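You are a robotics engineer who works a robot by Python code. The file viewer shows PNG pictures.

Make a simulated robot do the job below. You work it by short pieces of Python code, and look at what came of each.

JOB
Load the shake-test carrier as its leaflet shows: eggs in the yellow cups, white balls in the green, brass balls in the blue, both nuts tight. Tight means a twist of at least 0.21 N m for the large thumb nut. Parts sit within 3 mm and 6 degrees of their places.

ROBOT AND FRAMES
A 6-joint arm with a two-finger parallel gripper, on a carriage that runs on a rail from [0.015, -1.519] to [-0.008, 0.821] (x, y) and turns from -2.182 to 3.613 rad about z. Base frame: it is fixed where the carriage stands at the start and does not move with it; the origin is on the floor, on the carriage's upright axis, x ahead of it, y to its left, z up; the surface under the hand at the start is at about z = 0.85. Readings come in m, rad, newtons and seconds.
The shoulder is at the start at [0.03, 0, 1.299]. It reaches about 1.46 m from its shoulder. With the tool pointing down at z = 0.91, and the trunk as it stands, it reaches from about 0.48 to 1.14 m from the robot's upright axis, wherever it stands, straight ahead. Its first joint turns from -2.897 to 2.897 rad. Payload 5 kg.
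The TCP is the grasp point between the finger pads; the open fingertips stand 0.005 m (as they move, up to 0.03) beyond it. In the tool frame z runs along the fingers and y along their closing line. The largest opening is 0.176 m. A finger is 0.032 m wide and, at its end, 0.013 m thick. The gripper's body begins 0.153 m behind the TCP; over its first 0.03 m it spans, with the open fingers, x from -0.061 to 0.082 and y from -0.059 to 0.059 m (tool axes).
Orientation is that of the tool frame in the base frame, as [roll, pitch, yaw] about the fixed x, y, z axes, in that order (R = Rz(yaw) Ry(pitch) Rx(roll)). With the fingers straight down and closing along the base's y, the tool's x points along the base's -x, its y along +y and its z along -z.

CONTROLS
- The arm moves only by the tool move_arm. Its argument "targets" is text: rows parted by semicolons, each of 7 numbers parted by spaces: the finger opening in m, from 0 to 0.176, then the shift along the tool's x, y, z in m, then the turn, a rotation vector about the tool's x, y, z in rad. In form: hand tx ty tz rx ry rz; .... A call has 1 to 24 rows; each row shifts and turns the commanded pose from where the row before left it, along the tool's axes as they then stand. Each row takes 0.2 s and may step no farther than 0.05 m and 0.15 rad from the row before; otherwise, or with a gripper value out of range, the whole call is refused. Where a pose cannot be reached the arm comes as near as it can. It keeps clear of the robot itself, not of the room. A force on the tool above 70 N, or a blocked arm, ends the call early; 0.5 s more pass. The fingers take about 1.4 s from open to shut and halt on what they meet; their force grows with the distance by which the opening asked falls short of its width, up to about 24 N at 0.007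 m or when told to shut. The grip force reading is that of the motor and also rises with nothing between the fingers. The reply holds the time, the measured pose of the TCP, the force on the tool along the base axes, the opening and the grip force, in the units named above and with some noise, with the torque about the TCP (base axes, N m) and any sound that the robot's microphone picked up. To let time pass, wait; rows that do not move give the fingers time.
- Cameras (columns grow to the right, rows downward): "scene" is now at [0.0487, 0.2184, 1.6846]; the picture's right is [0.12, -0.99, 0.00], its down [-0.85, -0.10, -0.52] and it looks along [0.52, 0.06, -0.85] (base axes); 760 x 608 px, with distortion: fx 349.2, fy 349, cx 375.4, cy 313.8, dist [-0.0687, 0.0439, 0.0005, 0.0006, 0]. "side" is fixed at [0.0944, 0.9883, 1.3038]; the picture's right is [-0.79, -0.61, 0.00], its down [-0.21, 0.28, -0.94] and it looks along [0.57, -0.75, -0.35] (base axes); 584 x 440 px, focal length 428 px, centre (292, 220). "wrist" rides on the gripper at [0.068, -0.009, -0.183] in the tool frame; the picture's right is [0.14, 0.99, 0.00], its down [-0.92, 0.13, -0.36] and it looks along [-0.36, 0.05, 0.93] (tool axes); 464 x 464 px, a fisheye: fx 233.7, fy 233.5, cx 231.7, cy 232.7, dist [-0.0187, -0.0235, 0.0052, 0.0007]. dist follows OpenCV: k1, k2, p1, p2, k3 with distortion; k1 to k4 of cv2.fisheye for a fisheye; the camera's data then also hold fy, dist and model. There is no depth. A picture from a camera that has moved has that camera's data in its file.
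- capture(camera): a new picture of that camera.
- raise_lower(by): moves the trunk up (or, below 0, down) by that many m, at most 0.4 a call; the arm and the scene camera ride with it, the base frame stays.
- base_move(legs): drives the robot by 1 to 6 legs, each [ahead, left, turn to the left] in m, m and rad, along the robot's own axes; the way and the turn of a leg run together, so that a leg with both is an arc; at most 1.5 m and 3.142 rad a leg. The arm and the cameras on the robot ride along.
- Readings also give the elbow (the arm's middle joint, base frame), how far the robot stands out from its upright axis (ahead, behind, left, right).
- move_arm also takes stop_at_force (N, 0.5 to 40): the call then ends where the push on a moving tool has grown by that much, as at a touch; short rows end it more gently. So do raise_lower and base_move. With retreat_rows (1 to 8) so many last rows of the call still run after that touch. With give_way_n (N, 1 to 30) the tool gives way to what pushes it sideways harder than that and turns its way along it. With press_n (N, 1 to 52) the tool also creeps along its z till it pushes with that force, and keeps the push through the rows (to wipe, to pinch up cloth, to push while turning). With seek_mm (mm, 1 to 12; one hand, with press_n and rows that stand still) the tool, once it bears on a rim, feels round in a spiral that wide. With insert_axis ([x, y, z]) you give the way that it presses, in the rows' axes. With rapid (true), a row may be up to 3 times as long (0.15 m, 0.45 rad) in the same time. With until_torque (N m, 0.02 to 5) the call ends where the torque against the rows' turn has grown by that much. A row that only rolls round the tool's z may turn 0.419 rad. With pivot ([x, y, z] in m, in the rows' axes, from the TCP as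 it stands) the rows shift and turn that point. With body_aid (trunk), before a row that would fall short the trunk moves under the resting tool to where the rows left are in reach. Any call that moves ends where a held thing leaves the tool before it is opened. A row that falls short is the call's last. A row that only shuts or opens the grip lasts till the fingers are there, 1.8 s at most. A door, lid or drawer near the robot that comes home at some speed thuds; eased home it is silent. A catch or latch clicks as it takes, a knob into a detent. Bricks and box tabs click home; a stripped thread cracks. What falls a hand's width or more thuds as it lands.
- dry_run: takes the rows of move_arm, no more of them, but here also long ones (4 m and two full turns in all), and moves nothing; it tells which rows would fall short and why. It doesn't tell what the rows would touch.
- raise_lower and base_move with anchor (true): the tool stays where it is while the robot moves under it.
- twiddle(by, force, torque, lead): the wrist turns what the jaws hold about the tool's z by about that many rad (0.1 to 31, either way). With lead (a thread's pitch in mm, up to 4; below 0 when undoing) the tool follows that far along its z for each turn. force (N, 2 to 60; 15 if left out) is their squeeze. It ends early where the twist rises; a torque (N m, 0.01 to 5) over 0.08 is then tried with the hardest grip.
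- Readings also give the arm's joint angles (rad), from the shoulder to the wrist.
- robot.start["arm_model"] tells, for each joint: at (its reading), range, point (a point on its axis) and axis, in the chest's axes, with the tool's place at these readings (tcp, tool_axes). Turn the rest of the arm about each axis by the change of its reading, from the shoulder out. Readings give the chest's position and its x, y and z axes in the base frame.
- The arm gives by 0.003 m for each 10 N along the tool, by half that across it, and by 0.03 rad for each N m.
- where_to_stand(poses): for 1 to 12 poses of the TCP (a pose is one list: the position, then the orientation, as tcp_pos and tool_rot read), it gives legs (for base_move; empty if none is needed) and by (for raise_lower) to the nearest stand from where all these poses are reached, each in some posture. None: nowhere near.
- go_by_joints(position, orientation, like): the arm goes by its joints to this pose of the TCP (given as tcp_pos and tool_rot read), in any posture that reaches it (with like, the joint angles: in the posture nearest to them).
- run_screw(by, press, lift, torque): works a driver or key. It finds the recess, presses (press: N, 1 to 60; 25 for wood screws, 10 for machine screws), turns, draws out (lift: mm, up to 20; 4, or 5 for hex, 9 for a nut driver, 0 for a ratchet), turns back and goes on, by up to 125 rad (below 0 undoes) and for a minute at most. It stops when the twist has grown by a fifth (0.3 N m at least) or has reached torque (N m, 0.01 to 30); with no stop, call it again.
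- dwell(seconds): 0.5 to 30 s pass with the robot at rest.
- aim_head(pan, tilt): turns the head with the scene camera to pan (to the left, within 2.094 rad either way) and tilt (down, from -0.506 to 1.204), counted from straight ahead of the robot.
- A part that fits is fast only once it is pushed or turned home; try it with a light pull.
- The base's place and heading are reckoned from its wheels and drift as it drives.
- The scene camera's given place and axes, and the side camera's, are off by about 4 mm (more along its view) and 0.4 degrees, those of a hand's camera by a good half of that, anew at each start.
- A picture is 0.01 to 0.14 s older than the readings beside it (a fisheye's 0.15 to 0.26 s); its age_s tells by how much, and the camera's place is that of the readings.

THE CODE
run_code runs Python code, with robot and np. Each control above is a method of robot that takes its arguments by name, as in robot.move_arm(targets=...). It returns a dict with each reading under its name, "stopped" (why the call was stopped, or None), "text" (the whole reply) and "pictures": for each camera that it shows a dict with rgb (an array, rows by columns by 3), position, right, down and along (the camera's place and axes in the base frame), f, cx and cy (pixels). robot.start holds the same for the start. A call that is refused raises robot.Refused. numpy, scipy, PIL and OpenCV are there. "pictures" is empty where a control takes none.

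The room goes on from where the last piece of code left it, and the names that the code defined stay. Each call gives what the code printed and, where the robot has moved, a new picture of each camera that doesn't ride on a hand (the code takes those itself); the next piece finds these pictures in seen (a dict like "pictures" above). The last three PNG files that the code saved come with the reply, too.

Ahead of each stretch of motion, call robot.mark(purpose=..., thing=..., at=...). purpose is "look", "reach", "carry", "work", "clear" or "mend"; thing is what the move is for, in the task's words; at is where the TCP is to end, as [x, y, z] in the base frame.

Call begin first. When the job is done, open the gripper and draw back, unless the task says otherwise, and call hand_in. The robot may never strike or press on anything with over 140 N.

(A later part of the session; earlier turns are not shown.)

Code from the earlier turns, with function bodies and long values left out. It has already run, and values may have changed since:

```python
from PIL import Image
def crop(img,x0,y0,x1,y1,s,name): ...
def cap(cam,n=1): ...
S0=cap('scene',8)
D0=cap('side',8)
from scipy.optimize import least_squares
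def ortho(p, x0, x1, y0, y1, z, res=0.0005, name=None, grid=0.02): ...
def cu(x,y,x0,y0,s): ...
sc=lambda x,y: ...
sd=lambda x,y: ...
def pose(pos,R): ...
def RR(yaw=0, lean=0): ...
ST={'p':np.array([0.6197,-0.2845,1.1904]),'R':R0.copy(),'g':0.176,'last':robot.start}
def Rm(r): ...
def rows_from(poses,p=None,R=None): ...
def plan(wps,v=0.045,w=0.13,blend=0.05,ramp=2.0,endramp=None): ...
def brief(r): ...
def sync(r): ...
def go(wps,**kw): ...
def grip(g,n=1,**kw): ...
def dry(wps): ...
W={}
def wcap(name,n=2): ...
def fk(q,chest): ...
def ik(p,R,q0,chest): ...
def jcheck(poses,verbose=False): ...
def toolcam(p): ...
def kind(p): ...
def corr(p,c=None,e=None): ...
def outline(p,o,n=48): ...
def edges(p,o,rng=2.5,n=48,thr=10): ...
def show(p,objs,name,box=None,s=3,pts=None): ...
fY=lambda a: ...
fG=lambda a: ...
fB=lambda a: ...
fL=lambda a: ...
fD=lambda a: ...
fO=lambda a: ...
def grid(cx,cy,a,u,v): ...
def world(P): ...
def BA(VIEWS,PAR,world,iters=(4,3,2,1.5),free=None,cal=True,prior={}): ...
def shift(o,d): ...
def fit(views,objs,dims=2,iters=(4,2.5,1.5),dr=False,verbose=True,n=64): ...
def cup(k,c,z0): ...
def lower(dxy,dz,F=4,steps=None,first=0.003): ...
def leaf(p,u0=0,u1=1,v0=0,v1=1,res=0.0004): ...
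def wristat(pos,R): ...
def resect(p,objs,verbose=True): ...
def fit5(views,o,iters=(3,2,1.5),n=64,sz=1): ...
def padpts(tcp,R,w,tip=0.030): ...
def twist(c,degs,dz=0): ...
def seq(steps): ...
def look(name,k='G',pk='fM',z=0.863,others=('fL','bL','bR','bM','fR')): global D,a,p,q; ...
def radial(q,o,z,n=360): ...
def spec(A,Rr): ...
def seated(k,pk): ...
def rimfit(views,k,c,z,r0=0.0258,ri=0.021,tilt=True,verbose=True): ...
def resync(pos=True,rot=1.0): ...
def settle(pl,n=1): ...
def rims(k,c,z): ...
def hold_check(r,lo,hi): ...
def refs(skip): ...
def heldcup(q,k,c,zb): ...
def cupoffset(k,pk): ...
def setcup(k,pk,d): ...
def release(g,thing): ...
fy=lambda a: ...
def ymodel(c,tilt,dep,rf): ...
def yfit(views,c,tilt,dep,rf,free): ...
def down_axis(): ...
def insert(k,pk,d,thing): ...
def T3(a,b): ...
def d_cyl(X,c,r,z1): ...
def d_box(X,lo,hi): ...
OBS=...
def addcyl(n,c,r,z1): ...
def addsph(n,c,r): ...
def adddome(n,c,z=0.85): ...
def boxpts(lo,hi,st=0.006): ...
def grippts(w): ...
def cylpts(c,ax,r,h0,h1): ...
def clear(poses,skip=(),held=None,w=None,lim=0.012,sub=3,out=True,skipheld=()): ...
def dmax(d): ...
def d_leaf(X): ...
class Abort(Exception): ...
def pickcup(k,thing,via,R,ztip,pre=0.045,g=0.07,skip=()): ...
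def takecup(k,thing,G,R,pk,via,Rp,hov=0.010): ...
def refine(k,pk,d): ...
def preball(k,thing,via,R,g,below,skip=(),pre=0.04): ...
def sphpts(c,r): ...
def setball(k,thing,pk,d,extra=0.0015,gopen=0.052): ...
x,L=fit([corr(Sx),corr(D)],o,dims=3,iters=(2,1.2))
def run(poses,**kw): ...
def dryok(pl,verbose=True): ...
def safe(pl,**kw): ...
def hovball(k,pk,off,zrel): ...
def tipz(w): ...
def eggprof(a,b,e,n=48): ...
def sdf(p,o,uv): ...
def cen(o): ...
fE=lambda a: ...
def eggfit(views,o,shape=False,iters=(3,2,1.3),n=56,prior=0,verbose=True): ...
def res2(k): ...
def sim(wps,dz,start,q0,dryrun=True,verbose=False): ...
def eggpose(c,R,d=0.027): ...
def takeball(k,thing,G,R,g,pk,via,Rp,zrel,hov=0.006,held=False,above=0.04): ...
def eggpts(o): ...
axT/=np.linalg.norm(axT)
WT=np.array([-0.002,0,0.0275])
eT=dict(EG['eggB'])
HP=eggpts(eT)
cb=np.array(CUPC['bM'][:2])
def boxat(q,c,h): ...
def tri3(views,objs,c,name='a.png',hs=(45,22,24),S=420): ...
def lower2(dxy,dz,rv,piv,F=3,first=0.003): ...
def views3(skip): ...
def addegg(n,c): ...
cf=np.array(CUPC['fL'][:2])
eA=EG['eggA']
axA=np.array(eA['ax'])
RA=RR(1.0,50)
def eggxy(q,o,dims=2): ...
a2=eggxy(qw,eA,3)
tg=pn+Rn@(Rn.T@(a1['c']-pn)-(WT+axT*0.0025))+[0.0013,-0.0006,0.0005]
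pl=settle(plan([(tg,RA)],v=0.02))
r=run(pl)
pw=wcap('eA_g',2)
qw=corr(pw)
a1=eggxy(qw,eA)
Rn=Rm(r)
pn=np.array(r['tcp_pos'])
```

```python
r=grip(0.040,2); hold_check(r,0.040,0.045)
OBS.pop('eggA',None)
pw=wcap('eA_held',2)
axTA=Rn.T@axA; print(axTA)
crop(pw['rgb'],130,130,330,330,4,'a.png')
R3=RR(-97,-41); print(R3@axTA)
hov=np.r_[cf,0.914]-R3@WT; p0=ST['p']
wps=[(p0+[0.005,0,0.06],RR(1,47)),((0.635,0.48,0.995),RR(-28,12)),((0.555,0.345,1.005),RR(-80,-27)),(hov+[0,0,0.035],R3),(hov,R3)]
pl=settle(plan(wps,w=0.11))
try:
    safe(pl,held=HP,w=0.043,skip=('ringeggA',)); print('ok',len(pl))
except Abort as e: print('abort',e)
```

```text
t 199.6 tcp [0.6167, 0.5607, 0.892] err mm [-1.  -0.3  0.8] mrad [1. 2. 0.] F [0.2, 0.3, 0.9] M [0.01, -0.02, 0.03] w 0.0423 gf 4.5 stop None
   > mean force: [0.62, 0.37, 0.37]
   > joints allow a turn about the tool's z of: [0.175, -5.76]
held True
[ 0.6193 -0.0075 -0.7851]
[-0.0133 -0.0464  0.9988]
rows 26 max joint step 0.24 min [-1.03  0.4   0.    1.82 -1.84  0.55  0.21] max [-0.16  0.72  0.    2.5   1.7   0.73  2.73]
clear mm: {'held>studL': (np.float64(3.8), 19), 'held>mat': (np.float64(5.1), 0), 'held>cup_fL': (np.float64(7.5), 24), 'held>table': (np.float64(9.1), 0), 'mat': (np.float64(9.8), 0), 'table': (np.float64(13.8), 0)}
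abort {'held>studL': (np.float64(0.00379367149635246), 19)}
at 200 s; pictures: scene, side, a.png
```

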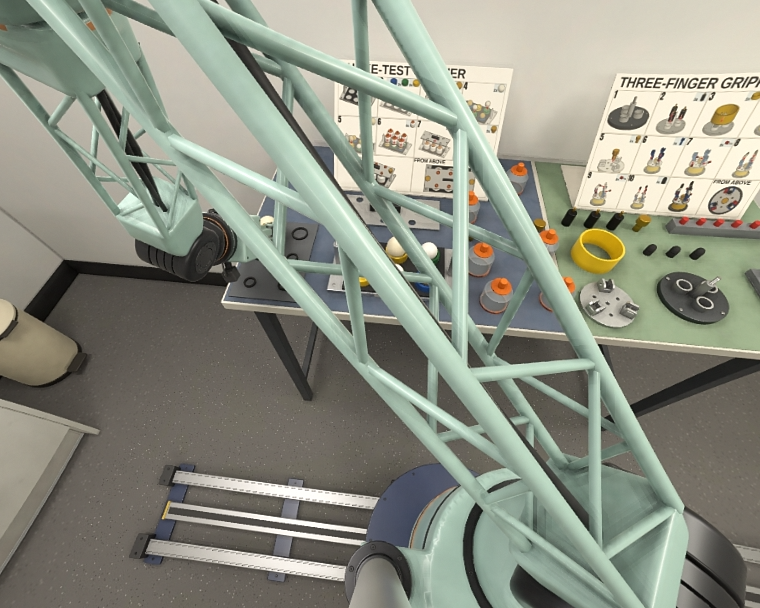

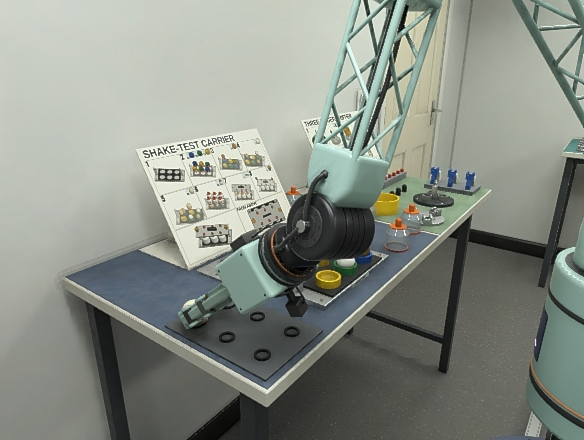

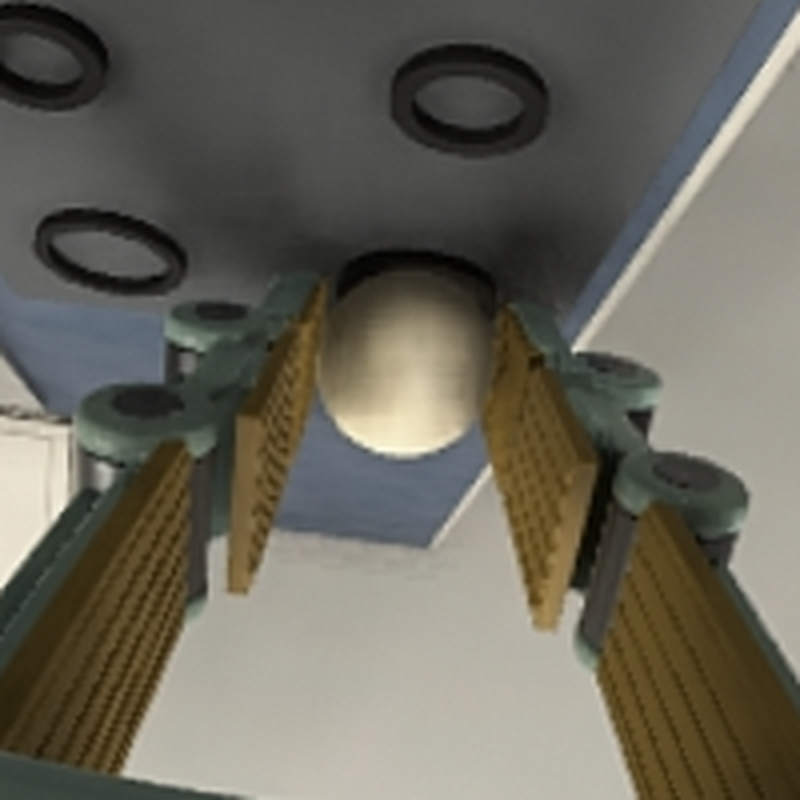

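```python
R3=RR(-97,-40.5); hov=np.r_[cf,0.914]-R3@WT
cands={'behind':[(p0+[0.005,0,0.06],RR(1,47)),((0.64,0.47,1.0),RR(-28,12)),((0.60,0.32,1.02),RR(-75,-25)),(hov+[0.004,-0.004,0.06],R3),(hov,R3)],
'over':[(p0+[0.005,0,0.06],RR(1,47)),((0.62,0.48,1.01),RR(-30,12)),((0.545,0.345,1.03),RR(-82,-29)),(hov+[0,0,0.06],R3),(hov,R3)],
'front':[(p0+[0.003,0,0.06],RR(1,47)),((0.575,0.49,1.0),RR(-35,10)),((0.50,0.37,1.005),RR(-85,-30)),(hov+[-0.003,0,0.045],R3),(hov,R3)]}
PL={}
for k,wps in cands.items():
    pl=settle(plan(wps,w=0.125,v=0.05)); PL[k]=pl; print(k)
    try:
        safe(pl,held=HP,w=0.043,skip=('ringeggA',)); res=clear(pl,held=HP,w=0.043,lim=0.035); print('ok',len(pl))
    except Abort as e: print('abort',e)
```

```text
behind
rows 24 max joint step 0.26 min [-1.02  0.39  0.    1.83 -1.84  0.55  0.22] max [-0.17  0.71  0.    2.5   1.69  0.73  2.73]
clear mm: {'held>mat': (np.float64(5.7), 0), 'held>cup_fL': (np.float64(7.5), 22), 'held>table': (np.float64(9.7), 0), 'mat': (np.float64(10.3), 0), 'table': (np.float64(14.3), 0)}
clear mm: {'held>ringeggA': (np.float64(0.7), 0), 'ringeggA': (np.float64(5.3), 0), 'held>mat': (np.float64(5.7), 0), 'held>cup_fL': (np.float64(7.5), 22), 'held>table': (np.float64(9.7), 0), 'mat': (np.float64(10.3), 0), 'table': (np.float64(14.3), 0), 'cup_fL': (np.float64(19.9), 22), 'ball_bL': (np.float64(22.6), 22), 'held>tray': (np.float64(23.5), 22), 'ringeggB': (np.float64(23.7), 0), 'cup_bL': (np.float64(25.0), 22), 'held>carrier': (np.float64(28.5), 22), 'egg_bM': (np.float64(32.3), 22), 'studL': (np.float64(32.3), 22), 'held>cup_fM': (np.float64(33.3), 22), 'held>studL': (np.float64(33.9), 21), 'held>cup_bL': (np.float64(34.0), 22), 'held>ball_bL': (np.float64(34.6), 22), 'ball_fM': (np.float64(34.7), 22), 'held>ball_fM': (np.float64(34.8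), 22)}
ok 24
over
rows 24 max joint step 0.26 min [-1.02  0.36  0.    1.83 -1.84  0.57  0.22] max [-0.17  0.71  0.    2.5   1.69  0.74  2.73]
clear mm: {'held>mat': (np.float64(5.7), 0), 'held>cup_fL': (np.float64(7.5), 22), 'held>table': (np.float64(9.7), 0), 'mat': (np.float64(10.3), 0), 'table': (np.float64(14.3), 0)}
clear mm: {'held>ringeggA': (np.float64(0.7), 0), 'ringeggA': (np.float64(5.3), 0), 'held>mat': (np.float64(5.7), 0), 'held>cup_fL': (np.float64(7.5), 22), 'held>table': (np.float64(9.7), 0), 'mat': (np.float64(10.3), 0), 'table': (np.float64(14.3), 0), 'cup_fL': (np.float64(19.9), 22), 'ball_bL': (np.float64(22.6), 22), 'held>tray': (np.float64(23.5), 22), 'ringeggB': (np.float64(23.7), 0), 'cup_bL': (np.float64(25.0), 22), 'held>studL': (np.float64(28.1), 18), 'held>carrier': (np.float64(28.5), 22), 'egg_bM': (np.float64(32.3), 22), 'studL': (np.float64(32.3), 22), 'held>cup_fM': (np.float64(33.3), 22), 'held>cup_bL': (np.float64(34.0), 22), 'held>ball_bL': (np.float64(34.6), 22), 'ball_fM': (np.float64(34.7), 22), 'held>ball_fM': (np.float64(34.8), 22)}
ok 24
front
rows 24 max joint step 0.24 min [-1.03  0.37  0.    1.87 -1.84  0.55  0.22] max [-0.17  0.71  0.    2.5   1.69  0.72  2.73]
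clear mm: {'held>mat': (np.float64(5.6), 0), 'held>cup_fL': (np.float64(7.5), 22), 'held>table': (np.float64(9.6), 0), 'mat': (np.float64(10.2), 0), 'table': (np.float64(14.2), 0)}
clear mm: {'held>ringeggA': (np.float64(0.6), 0), 'ringeggA': (np.float64(5.2), 0), 'held>mat': (np.float64(5.6), 0), 'held>cup_fL': (np.float64(7.5), 22), 'held>table': (np.float64(9.6), 0), 'mat': (np.float64(10.2), 0), 'table': (np.float64(14.2), 0), 'studL': (np.float64(18.7), 18), 'cup_fL': (np.float64(19.9), 22), 'ball_bL': (np.float64(22.6), 22), 'held>tray': (np.float64(23.5), 22), 'ringeggB': (np.float64(23.7), 0), 'cup_bL': (np.float64(25.0), 22), 'held>studL': (np.float64(25.9), 19), 'held>carrier': (np.float64(28.5), 22), 'egg_bM': (np.float64(32.3), 22), 'held>cup_fM': (np.float64(33.3), 22), 'held>cup_bL': (np.float64(34.0), 22), 'held>ball_bL': (np.float64(34.6), 22), 'ball_fM': (np.float64(34.7), 22), 'held>ball_fM': (np.float64(34.8), 22)}
ok 24
at 200 s; pictures: scene, side
```

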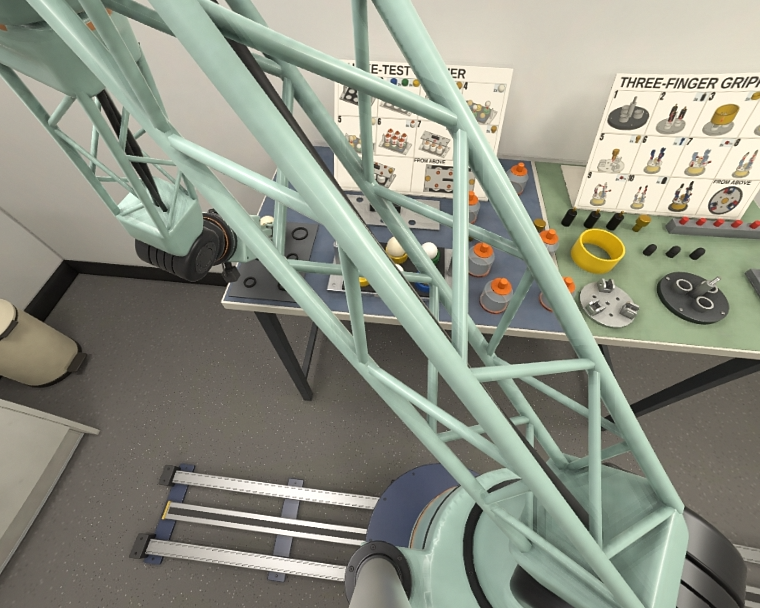

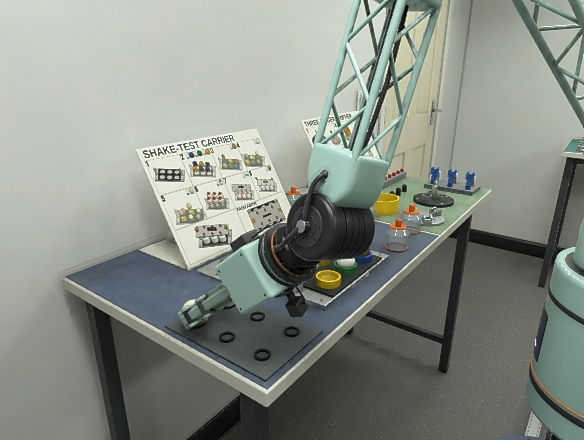

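```python
robot.mark(purpose='carry',thing='egg',at=list(np.r_[cf,0.8935]-R3@WT))
r=run(PL['behind']); print(r['joint angles'])
pw=wcap('eA_h',2); ps=cap('scene',2); pd=cap('side',2)
V=views3('fL')
Rn=Rm(r); pn=np.array(r['tcp_pos'])
e0=dict(eT); e0['c']=pn+Rn@eT['c']; e0['ax']=np.array([0,0,1.]); print(e0['c'])
e1=eggfit(V,e0); e2=eggfit(V,e1,shape=True); e3=eggfit([V[0],V[2]],e1)
tri3(V,[e1]+rims('Y',cf,0.8811),e1['c'],S=500); crop(pw['rgb'],0,0,464,464,2,'b.png')
```

```text
t 204.9 tcp [0.5133, 0.2936, 0.934] err mm [ 1.3  0.6 -2.2] mrad [-3. -0. -1.] F [-0.4, 0.6, -0.7] M [-0.02, 0.02, -0.04] w 0.0423 gf 4.5 stop None
   > joints allow a turn about the tool's z of: [2.793, -3.142]
[-0.173, 0.501, 0.0, 2.498, 1.698, 0.674, 0.22]
  fit mm [0.48 2.54 3.54] n 171 inl 115 med 0.02 mad 0.40
[0.5154 0.3097 0.9142]
  egg c [0.514  0.3097 0.9102] ax [0.0787 0.0034 0.9969] a 0.0280 r 0.0215 e 0.090 n 108 86
  egg c [0.5138 0.3099 0.9107] ax [ 0.0565 -0.0061  0.9984] a 0.0284 r 0.0217 e 0.128 n 112 89
  egg c [0.514  0.3093 0.9101] ax [ 0.0819 -0.0835  0.9931] a 0.0280 r 0.0215 e 0.090 n 71 61
at 205 s; pictures: scene, side, a.png, b.png
```

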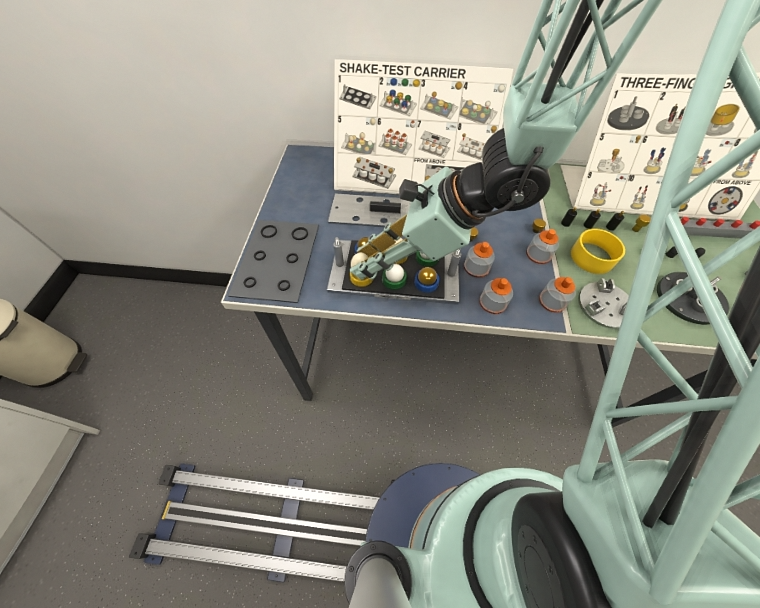

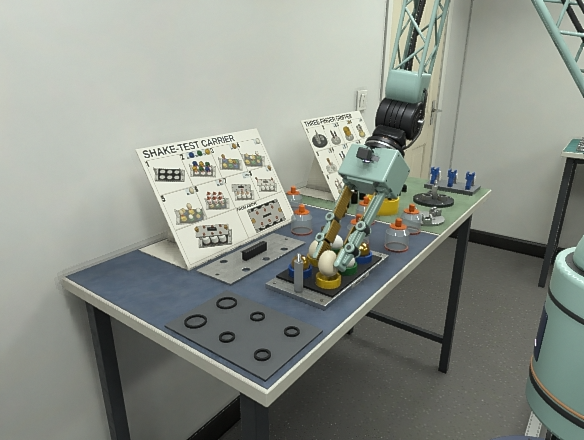

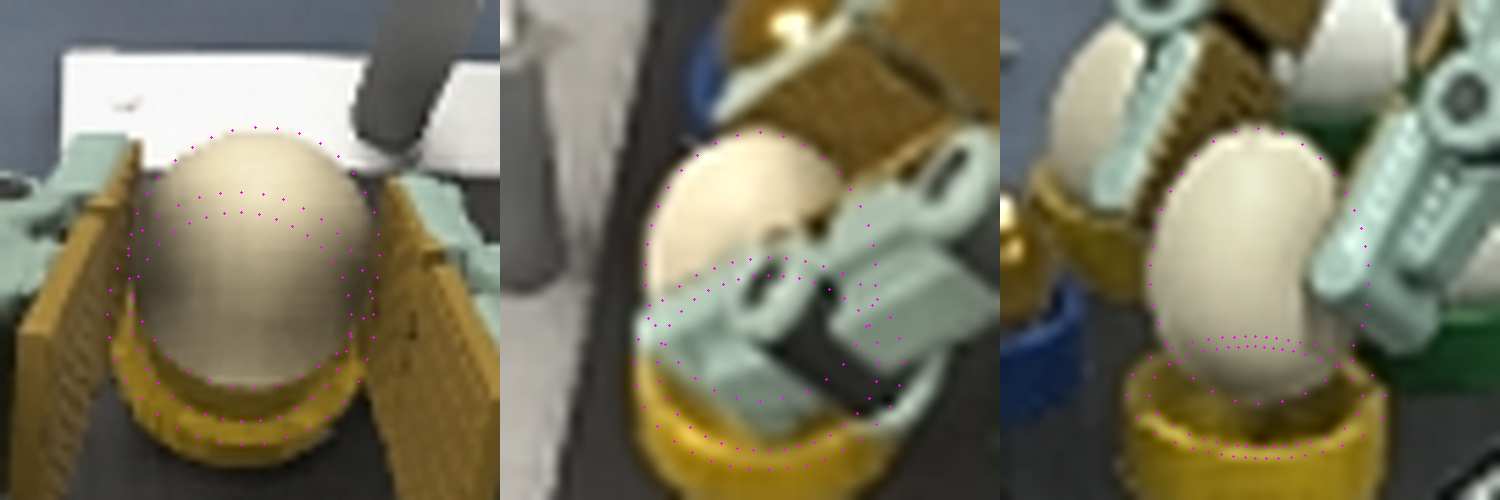

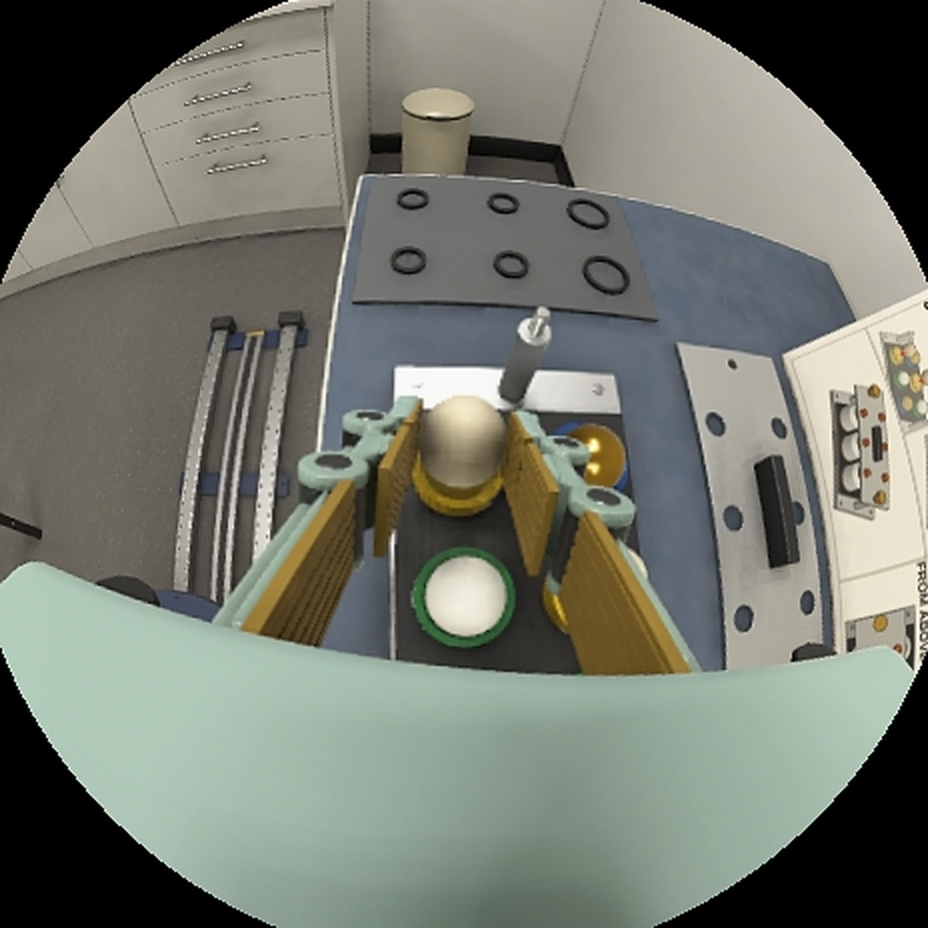

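```python
r=lower2([0.0,-0.0004],0.016,[0.0,-0.035,0],WT,F=2.5)
pw=wcap('eA_l',2); ps=cap('scene',2); pd=cap('side',3)
V=views3('fL'); e0=dict(e1); e0['c']=np.r_[cf,0.896]; e0['ax']=np.array([0,0,1.])
e1=eggfit(V,e0); e3=eggfit([V[0],V[2]],e0); tri3(V,[e1],e1['c'],S=500)
```

```text
t 206.5 tcp [0.5113, 0.2933, 0.9183] err mm [ 0.1  0.7 -1.8] mrad [ 0. -1.  0.] F [0.8, 0.4, -0.8] M [0.0, 0.03, 0.02] w 0.0423 gf 4.6 stop None
   > joints allow a turn about the tool's z of: [2.967, -2.967]
  fit mm [0.35 1.75 2.02] n 166 inl 110 med -0.01 mad 0.40
  egg c [0.5124 0.3091 0.8964] ax [-0.0121 -0.0106  0.9999] a 0.0280 r 0.0215 e 0.090 n 106 93
  egg c [0.5124 0.309  0.8963] ax [ 0.0096 -0.0397  0.9992] a 0.0280 r 0.0215 e 0.090 n 74 64
at 207 s; pictures: scene, side, a.png
```

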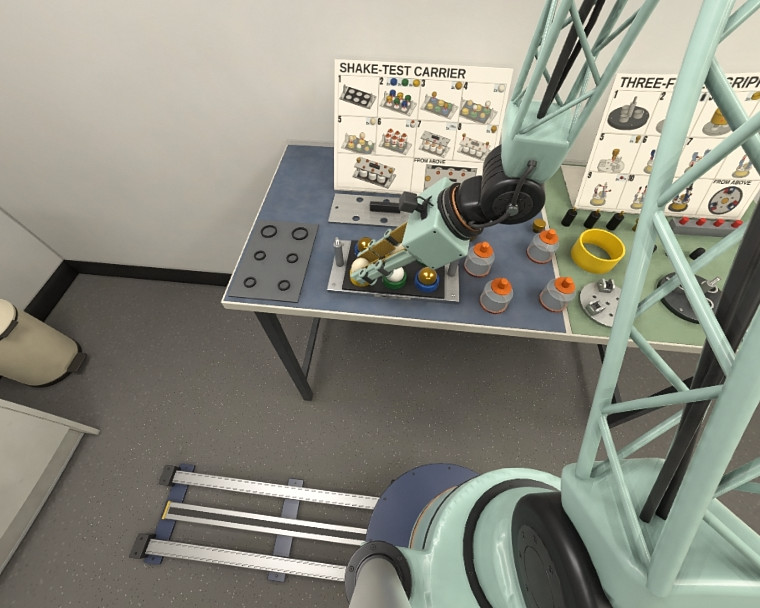

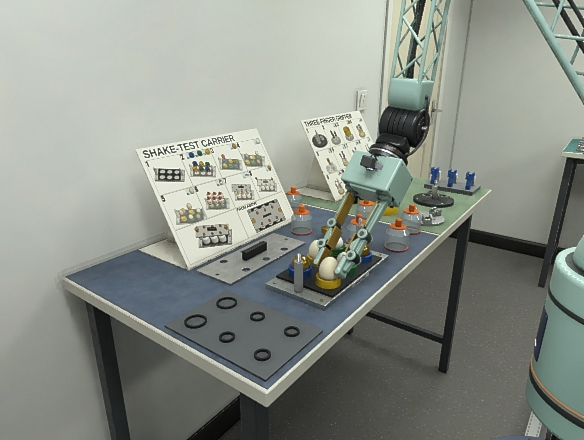

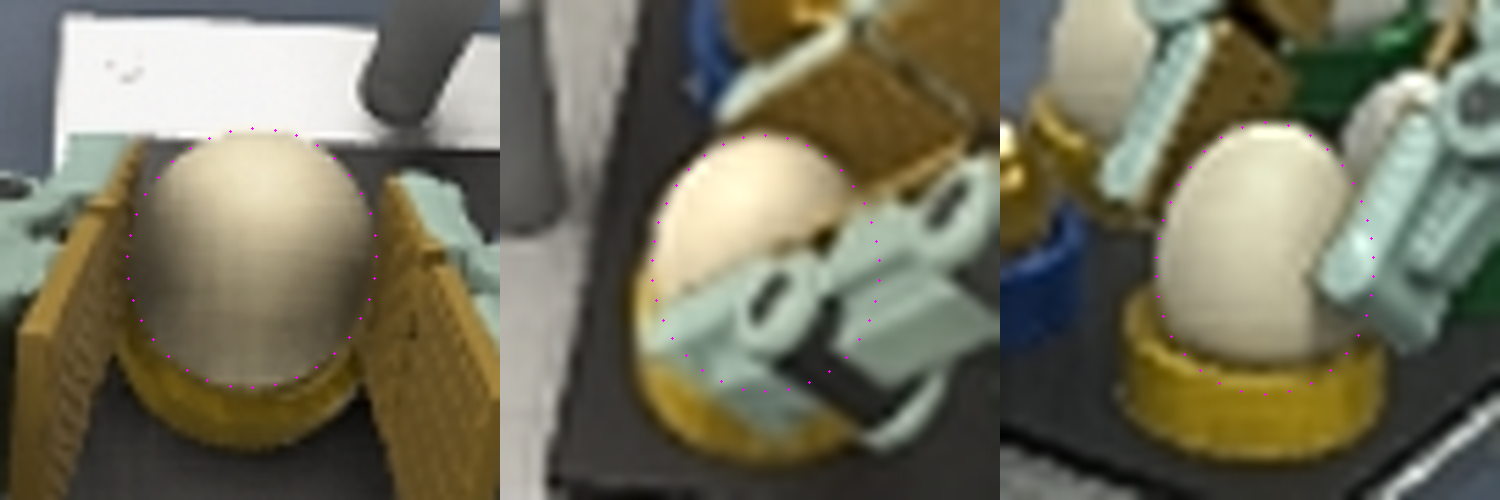

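```python
r=run([(ST['p']+[0.0008,0,-0.0004],ST['R'],ST['g']),(ST['p']+[0.0014,0,-0.0009],ST['R'],ST['g'])],stop_at_force=2.5)
pw=wcap('eA_l2',2); ps=cap('scene',2); pd=cap('side',3)
V=views3('fL'); e1=eggfit(V,e0)
if np.linalg.norm(e1['c'][:2]-cf)<0.0012:
    r=release(0.051,'egg')
    import time; 
    pw=wcap('eA_r',2); ps=cap('scene',2); pd=cap('side',3)
    V=views3('fL'); e0['c']=np.r_[cf,0.891]; e1=eggfit(V,e0)
tri3(V,[e1],e1['c'],S=500)
```

```text
t 207.3 tcp [0.5117, 0.2927, 0.9188] err mm [-0.9  0.1 -0.4] mrad [ 0. -1.  0.] F [1.0, 0.6, -0.8] M [-0.03, 0.01, 0.01] w 0.0423 gf 4.6 stop None
   > joints allow a turn about the tool's z of: [2.967, -2.967]
  fit mm [0.8  2.18 1.72] n 168 inl 128 med -0.01 mad 0.32
  egg c [0.5135 0.3076 0.8955] ax [-0.087   0.0636  0.9942] a 0.0280 r 0.0215 e 0.090 n 116 95
at 207 s; pictures: scene, side, a.png
```

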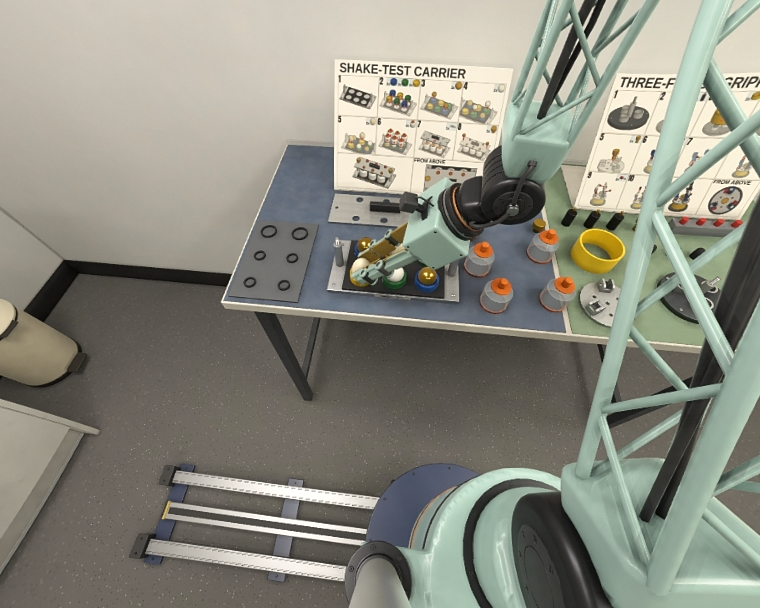

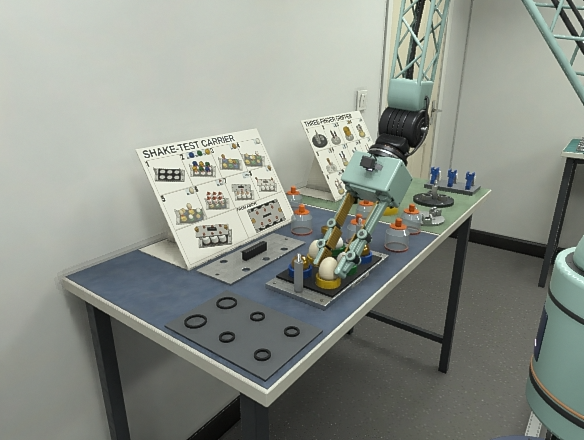

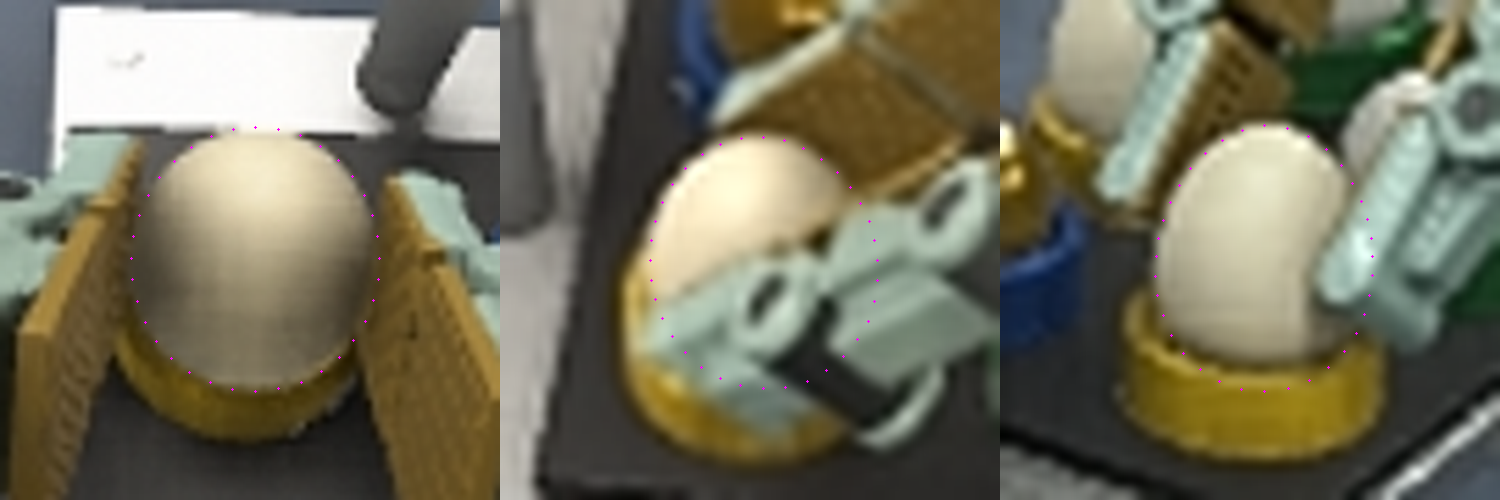

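```python
robot.mark(purpose='clear',thing='egg',at=list(ST['p']+[0,-0.02,0.06]))
r=grip(0.053,2)
pw=wcap('eA_r',2); ps=cap('scene',2); pd=cap('side',3)
V=views3('fL'); e0['c']=np.r_[cf,0.891]; e1=eggfit(V,e0)
tri3(V,[e1],e1['c'],S=500)
```

```text
t 208.0 tcp [0.5117, 0.2925, 0.9188] err mm [-0.9 -0.1 -0.4] mrad [ 0. -1.  0.] F [-0.4, -0.4, 0.0] M [-0.02, 0.02, -0.04] w 0.0524 gf 0.1 stop None
   > mean force: [-0.16, -0.08, -0.45]
   > joints allow a turn about the tool's z of: [2.967, -2.967]
  fit mm [0.07 1.78 3.02] n 184 inl 141 med 0.04 mad 0.28
  egg c [0.5143 0.3115 0.8916] ax [0.014  0.123  0.9923] a 0.0280 r 0.0215 e 0.090 n 109 93
at 208 s; pictures: scene, side, a.png
```

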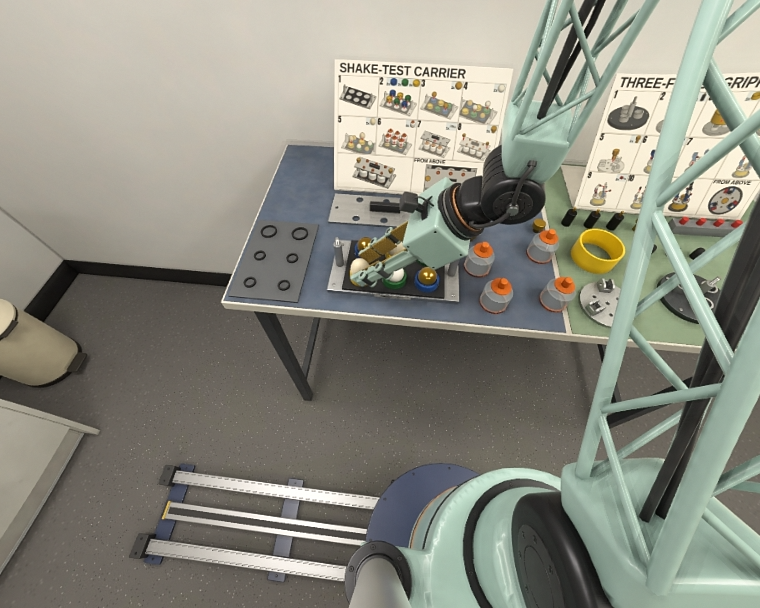

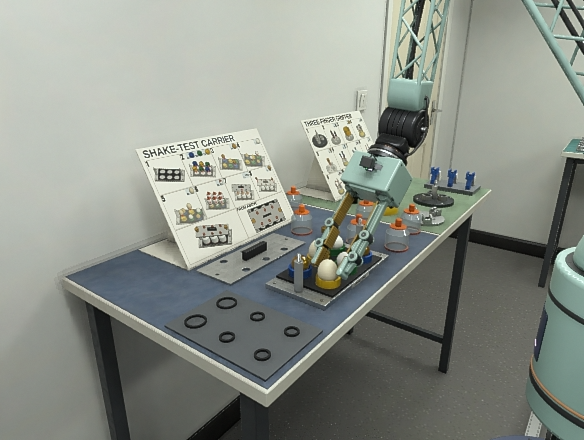

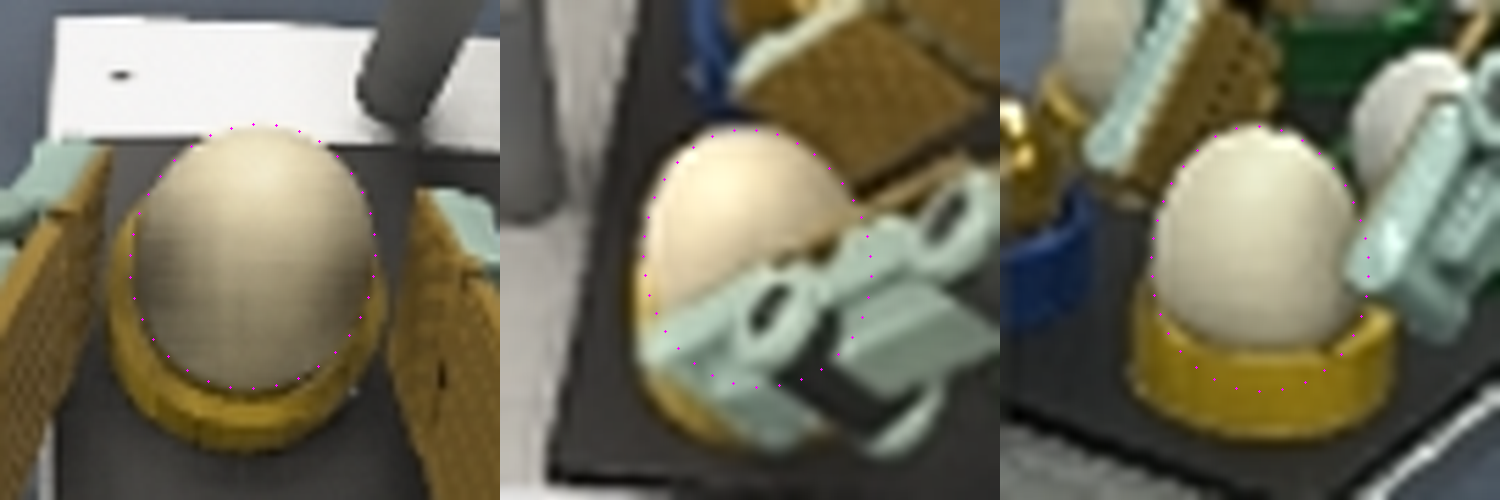

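```python
pw=wcap('eA_r2',6); ps=cap('scene',6); pd=cap('side',6)
V=views3('fL')
for ax in ([0,0,1.],[0,0.12,1.],[0.05,-0.05,1]):
    e0['ax']=np.array(ax)/np.linalg.norm(ax); e1=eggfit(V,e0)
eB0=dict(e0); eB0['c']=np.r_[cb,0.8915]; eB0['ax']=np.array([0,0,1.])
ims=[]
for nm in ('eA_l2','eA_r2','eB_l2','eB_r'):
    im=W[nm]['rgb'][180:270,187:277].astype(np.float32); im=255*(im/255)**0.6
    ims.append(np.array(Image.fromarray(im.astype(np.uint8)).resize((450,450),Image.BICUBIC)))
Image.fromarray(np.vstack([np.hstack(ims[:2]),np.hstack(ims[2:])])).save('b.png')
tri3(V,[],e1['c'],S=500)
```

```text
fit mm [0.1  1.78 2.89] n 181 inl 140 med 0.03 mad 0.27
  egg c [0.5142 0.3115 0.8917] ax [0.0112 0.1259 0.992 ] a 0.0280 r 0.0215 e 0.090 n 110 92
  egg c [0.5143 0.3115 0.8917] ax [0.0033 0.1275 0.9918] a 0.0280 r 0.0215 e 0.090 n 110 93
  egg c [0.5142 0.3115 0.8917] ax [0.0134 0.1241 0.9922] a 0.0280 r 0.0215 e 0.090 n 110 92
at 208 s; pictures: b.png, a.png
```

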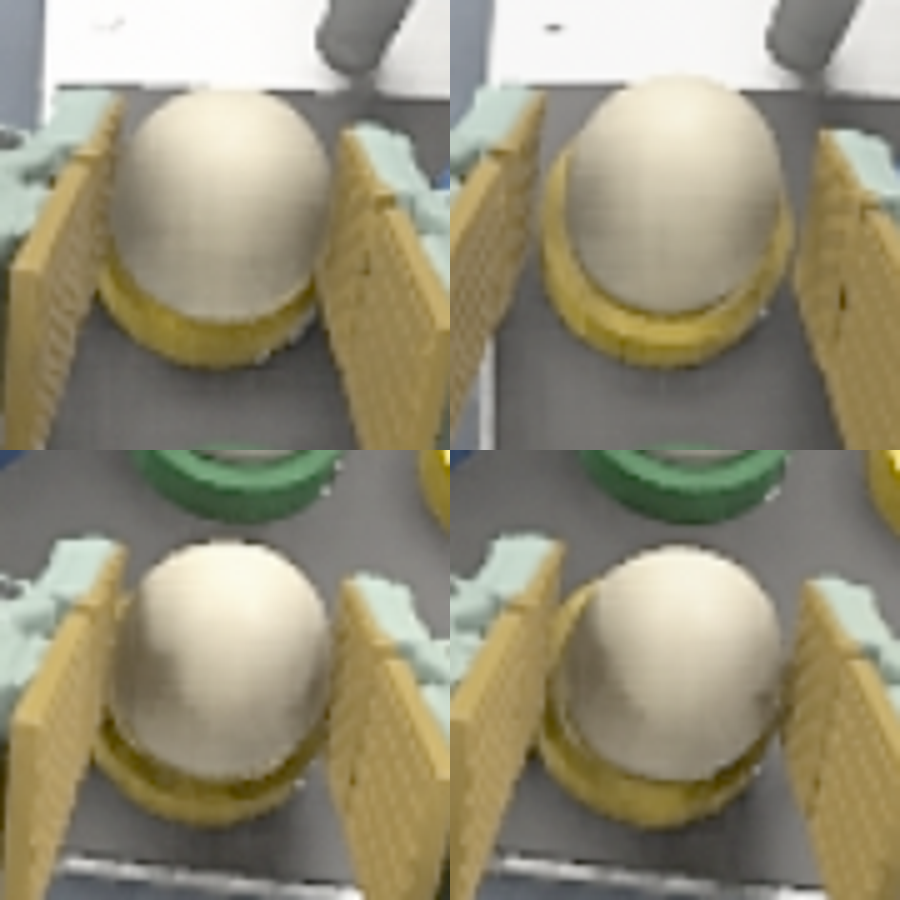

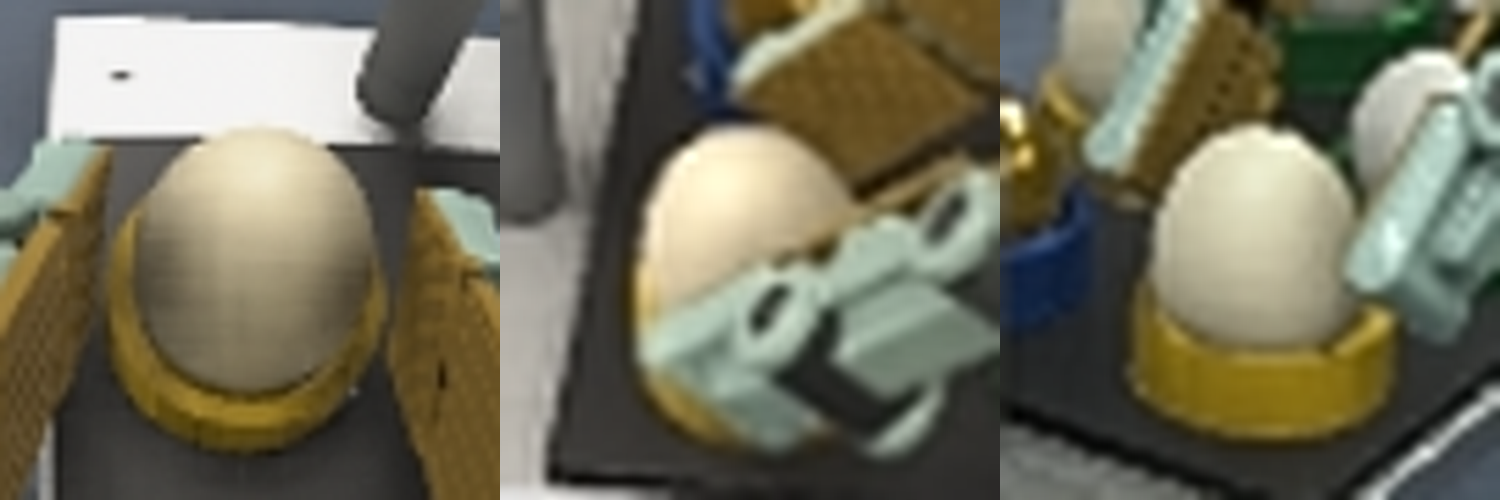

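```python
def toolview(p):
    q=corr(p); R=p['R']; q=dict(q); tc=toolcam(W['over']); 
    for k in ('position','right','down','along'): q[k]=tc[k]
    return q
def eggintool(p,c,ax):
    o=dict(eT); o['c']=np.array(c); o['ax']=np.array(ax); return eggxy(toolview(p),o,3)
Rn=Rm(ST['last'])
a=eggintool(W['eA_l2'],eT['c'],axT); print('held',a['c'])
a=eggintool(W['eA_r2'],eT['c']+[-0.0005,0.0008,0.005],Rn.T@e1['ax']); print('now',a['c'], 'widest',a['c']-0.0025*a['ax'])
tg=ST['p']+[0.0016,0.0087,0.0013]
robot.mark(purpose='mend',thing='egg',at=list(tg))
r=run(settle(plan([(tg,None,0.053)],v=0.005)))
pw=wcap('eA_m1',3); Rn=Rm(r)
a=eggintool(pw,[-0.008,0,0.026],Rn.T@e1['ax']); print('now',a['c'], 'widest',a['c']-0.0025*a['ax'])
ps=cap('scene',2); pd=cap('side',3); V=views3('fL'); tri3(V,[],e1['c'],S=500)
```

```text
  shift mm [-0.6  0.7  4. ] 34 24
held [-0.001   0.0008  0.0295]
  shift mm [ 0.4 -0.2  4.9] 31 26
now [-0.0005  0.0007  0.0355] widest [-0.0023  0.0006  0.0371]
t 209.1 tcp [0.514, 0.3013, 0.9199] err mm [-0.2  0.  -0.6] mrad [-2. -0. -1.] F [0.8, -0.9, 0.6] M [-0.06, -0.05, 0.01] w 0.0524 gf 0.2 stop None
   > joints allow a turn about the tool's z of: [2.793, -2.967]
  shift mm [-0.2 -0.   5.2] 32 28
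now [-0.0082 -0.      0.0312] widest [-0.01   -0.0001  0.0329]
  fit mm [0.19 3.93 4.07] n 173 inl 132 med 0.06 mad 0.36
at 209 s; pictures: scene, side, a.png
```

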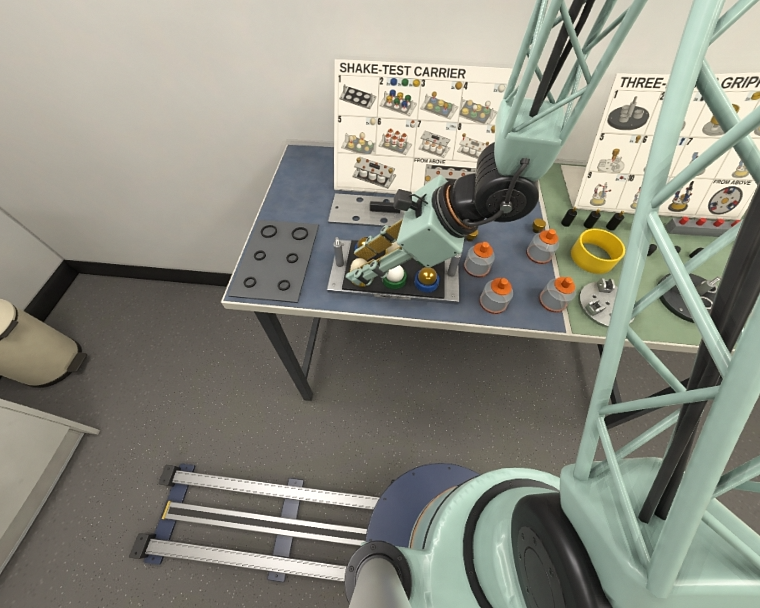

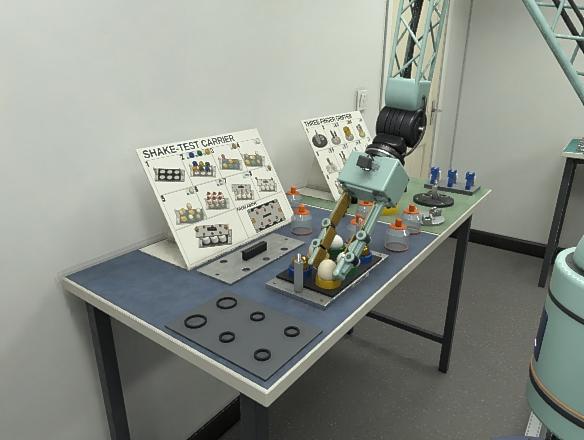

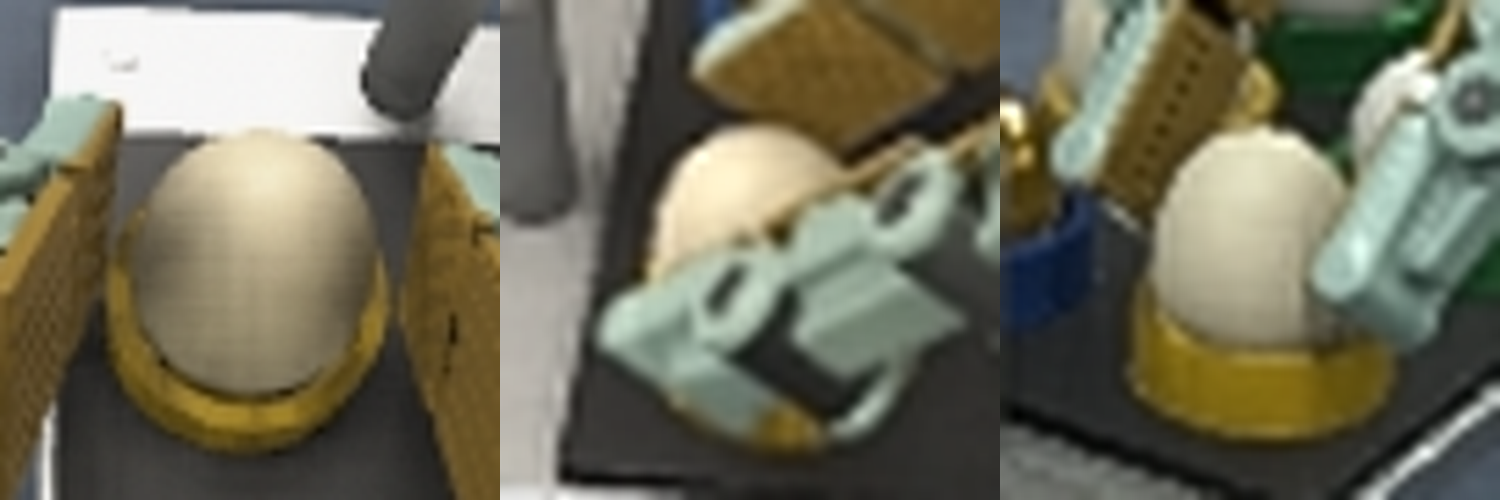

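```python
r=run([(ST['p']+ST['R'][:,2]*0.001,ST['R'],0.053)],stop_at_force=2)
r=grip(0.040,2)
pw=wcap('eA_m2',3); Rn=Rm(r)
a=eggintool(pw,[-0.008,0,0.026],Rn.T@e1['ax']); print('now',a['c'], 'widest',a['c']-0.0025*a['ax'])
ps=cap('scene',2); pd=cap('side',3); V=views3('fL'); e5=eggfit(V,e1); tri3(V,[],e1['c'],S=500)
```

```text
t 209.8 tcp [0.5132, 0.3008, 0.9186] err mm [-1.1 -1.1 -1.2] mrad [-1.  1. -1.] F [0.0, -0.1, -0.3] M [0.02, 0.02, 0.03] w 0.0524 gf 0.1 stop None
   > joints allow a turn about the tool's z of: [2.793, -2.967]
t 210.7 tcp [0.5131, 0.3007, 0.9186] err mm [-1.2 -1.2 -1.2] mrad [-1.  1. -1.] F [0.7, 0.2, 0.5] M [0.02, 0.02, 0.0] w 0.0418 gf 4.6 stop None
   > mean force: [0.32, -0.24, -0.16]
   > joints allow a turn about the tool's z of: [2.793, -2.967]
  shift mm [-0.5  0.5  3.6] 32 26
now [-0.0085  0.0005  0.0296] widest [-0.0104  0.0005  0.0313]
  fit mm [0.81 1.79 2.9 ] n 157 inl 116 med 0.05 mad 0.34
  egg c [0.5146 0.3112 0.8913] ax [0.0533 0.1052 0.993 ] a 0.0280 r 0.0215 e 0.090 n 106 80
at 211 s; pictures: scene, side, a.png
```

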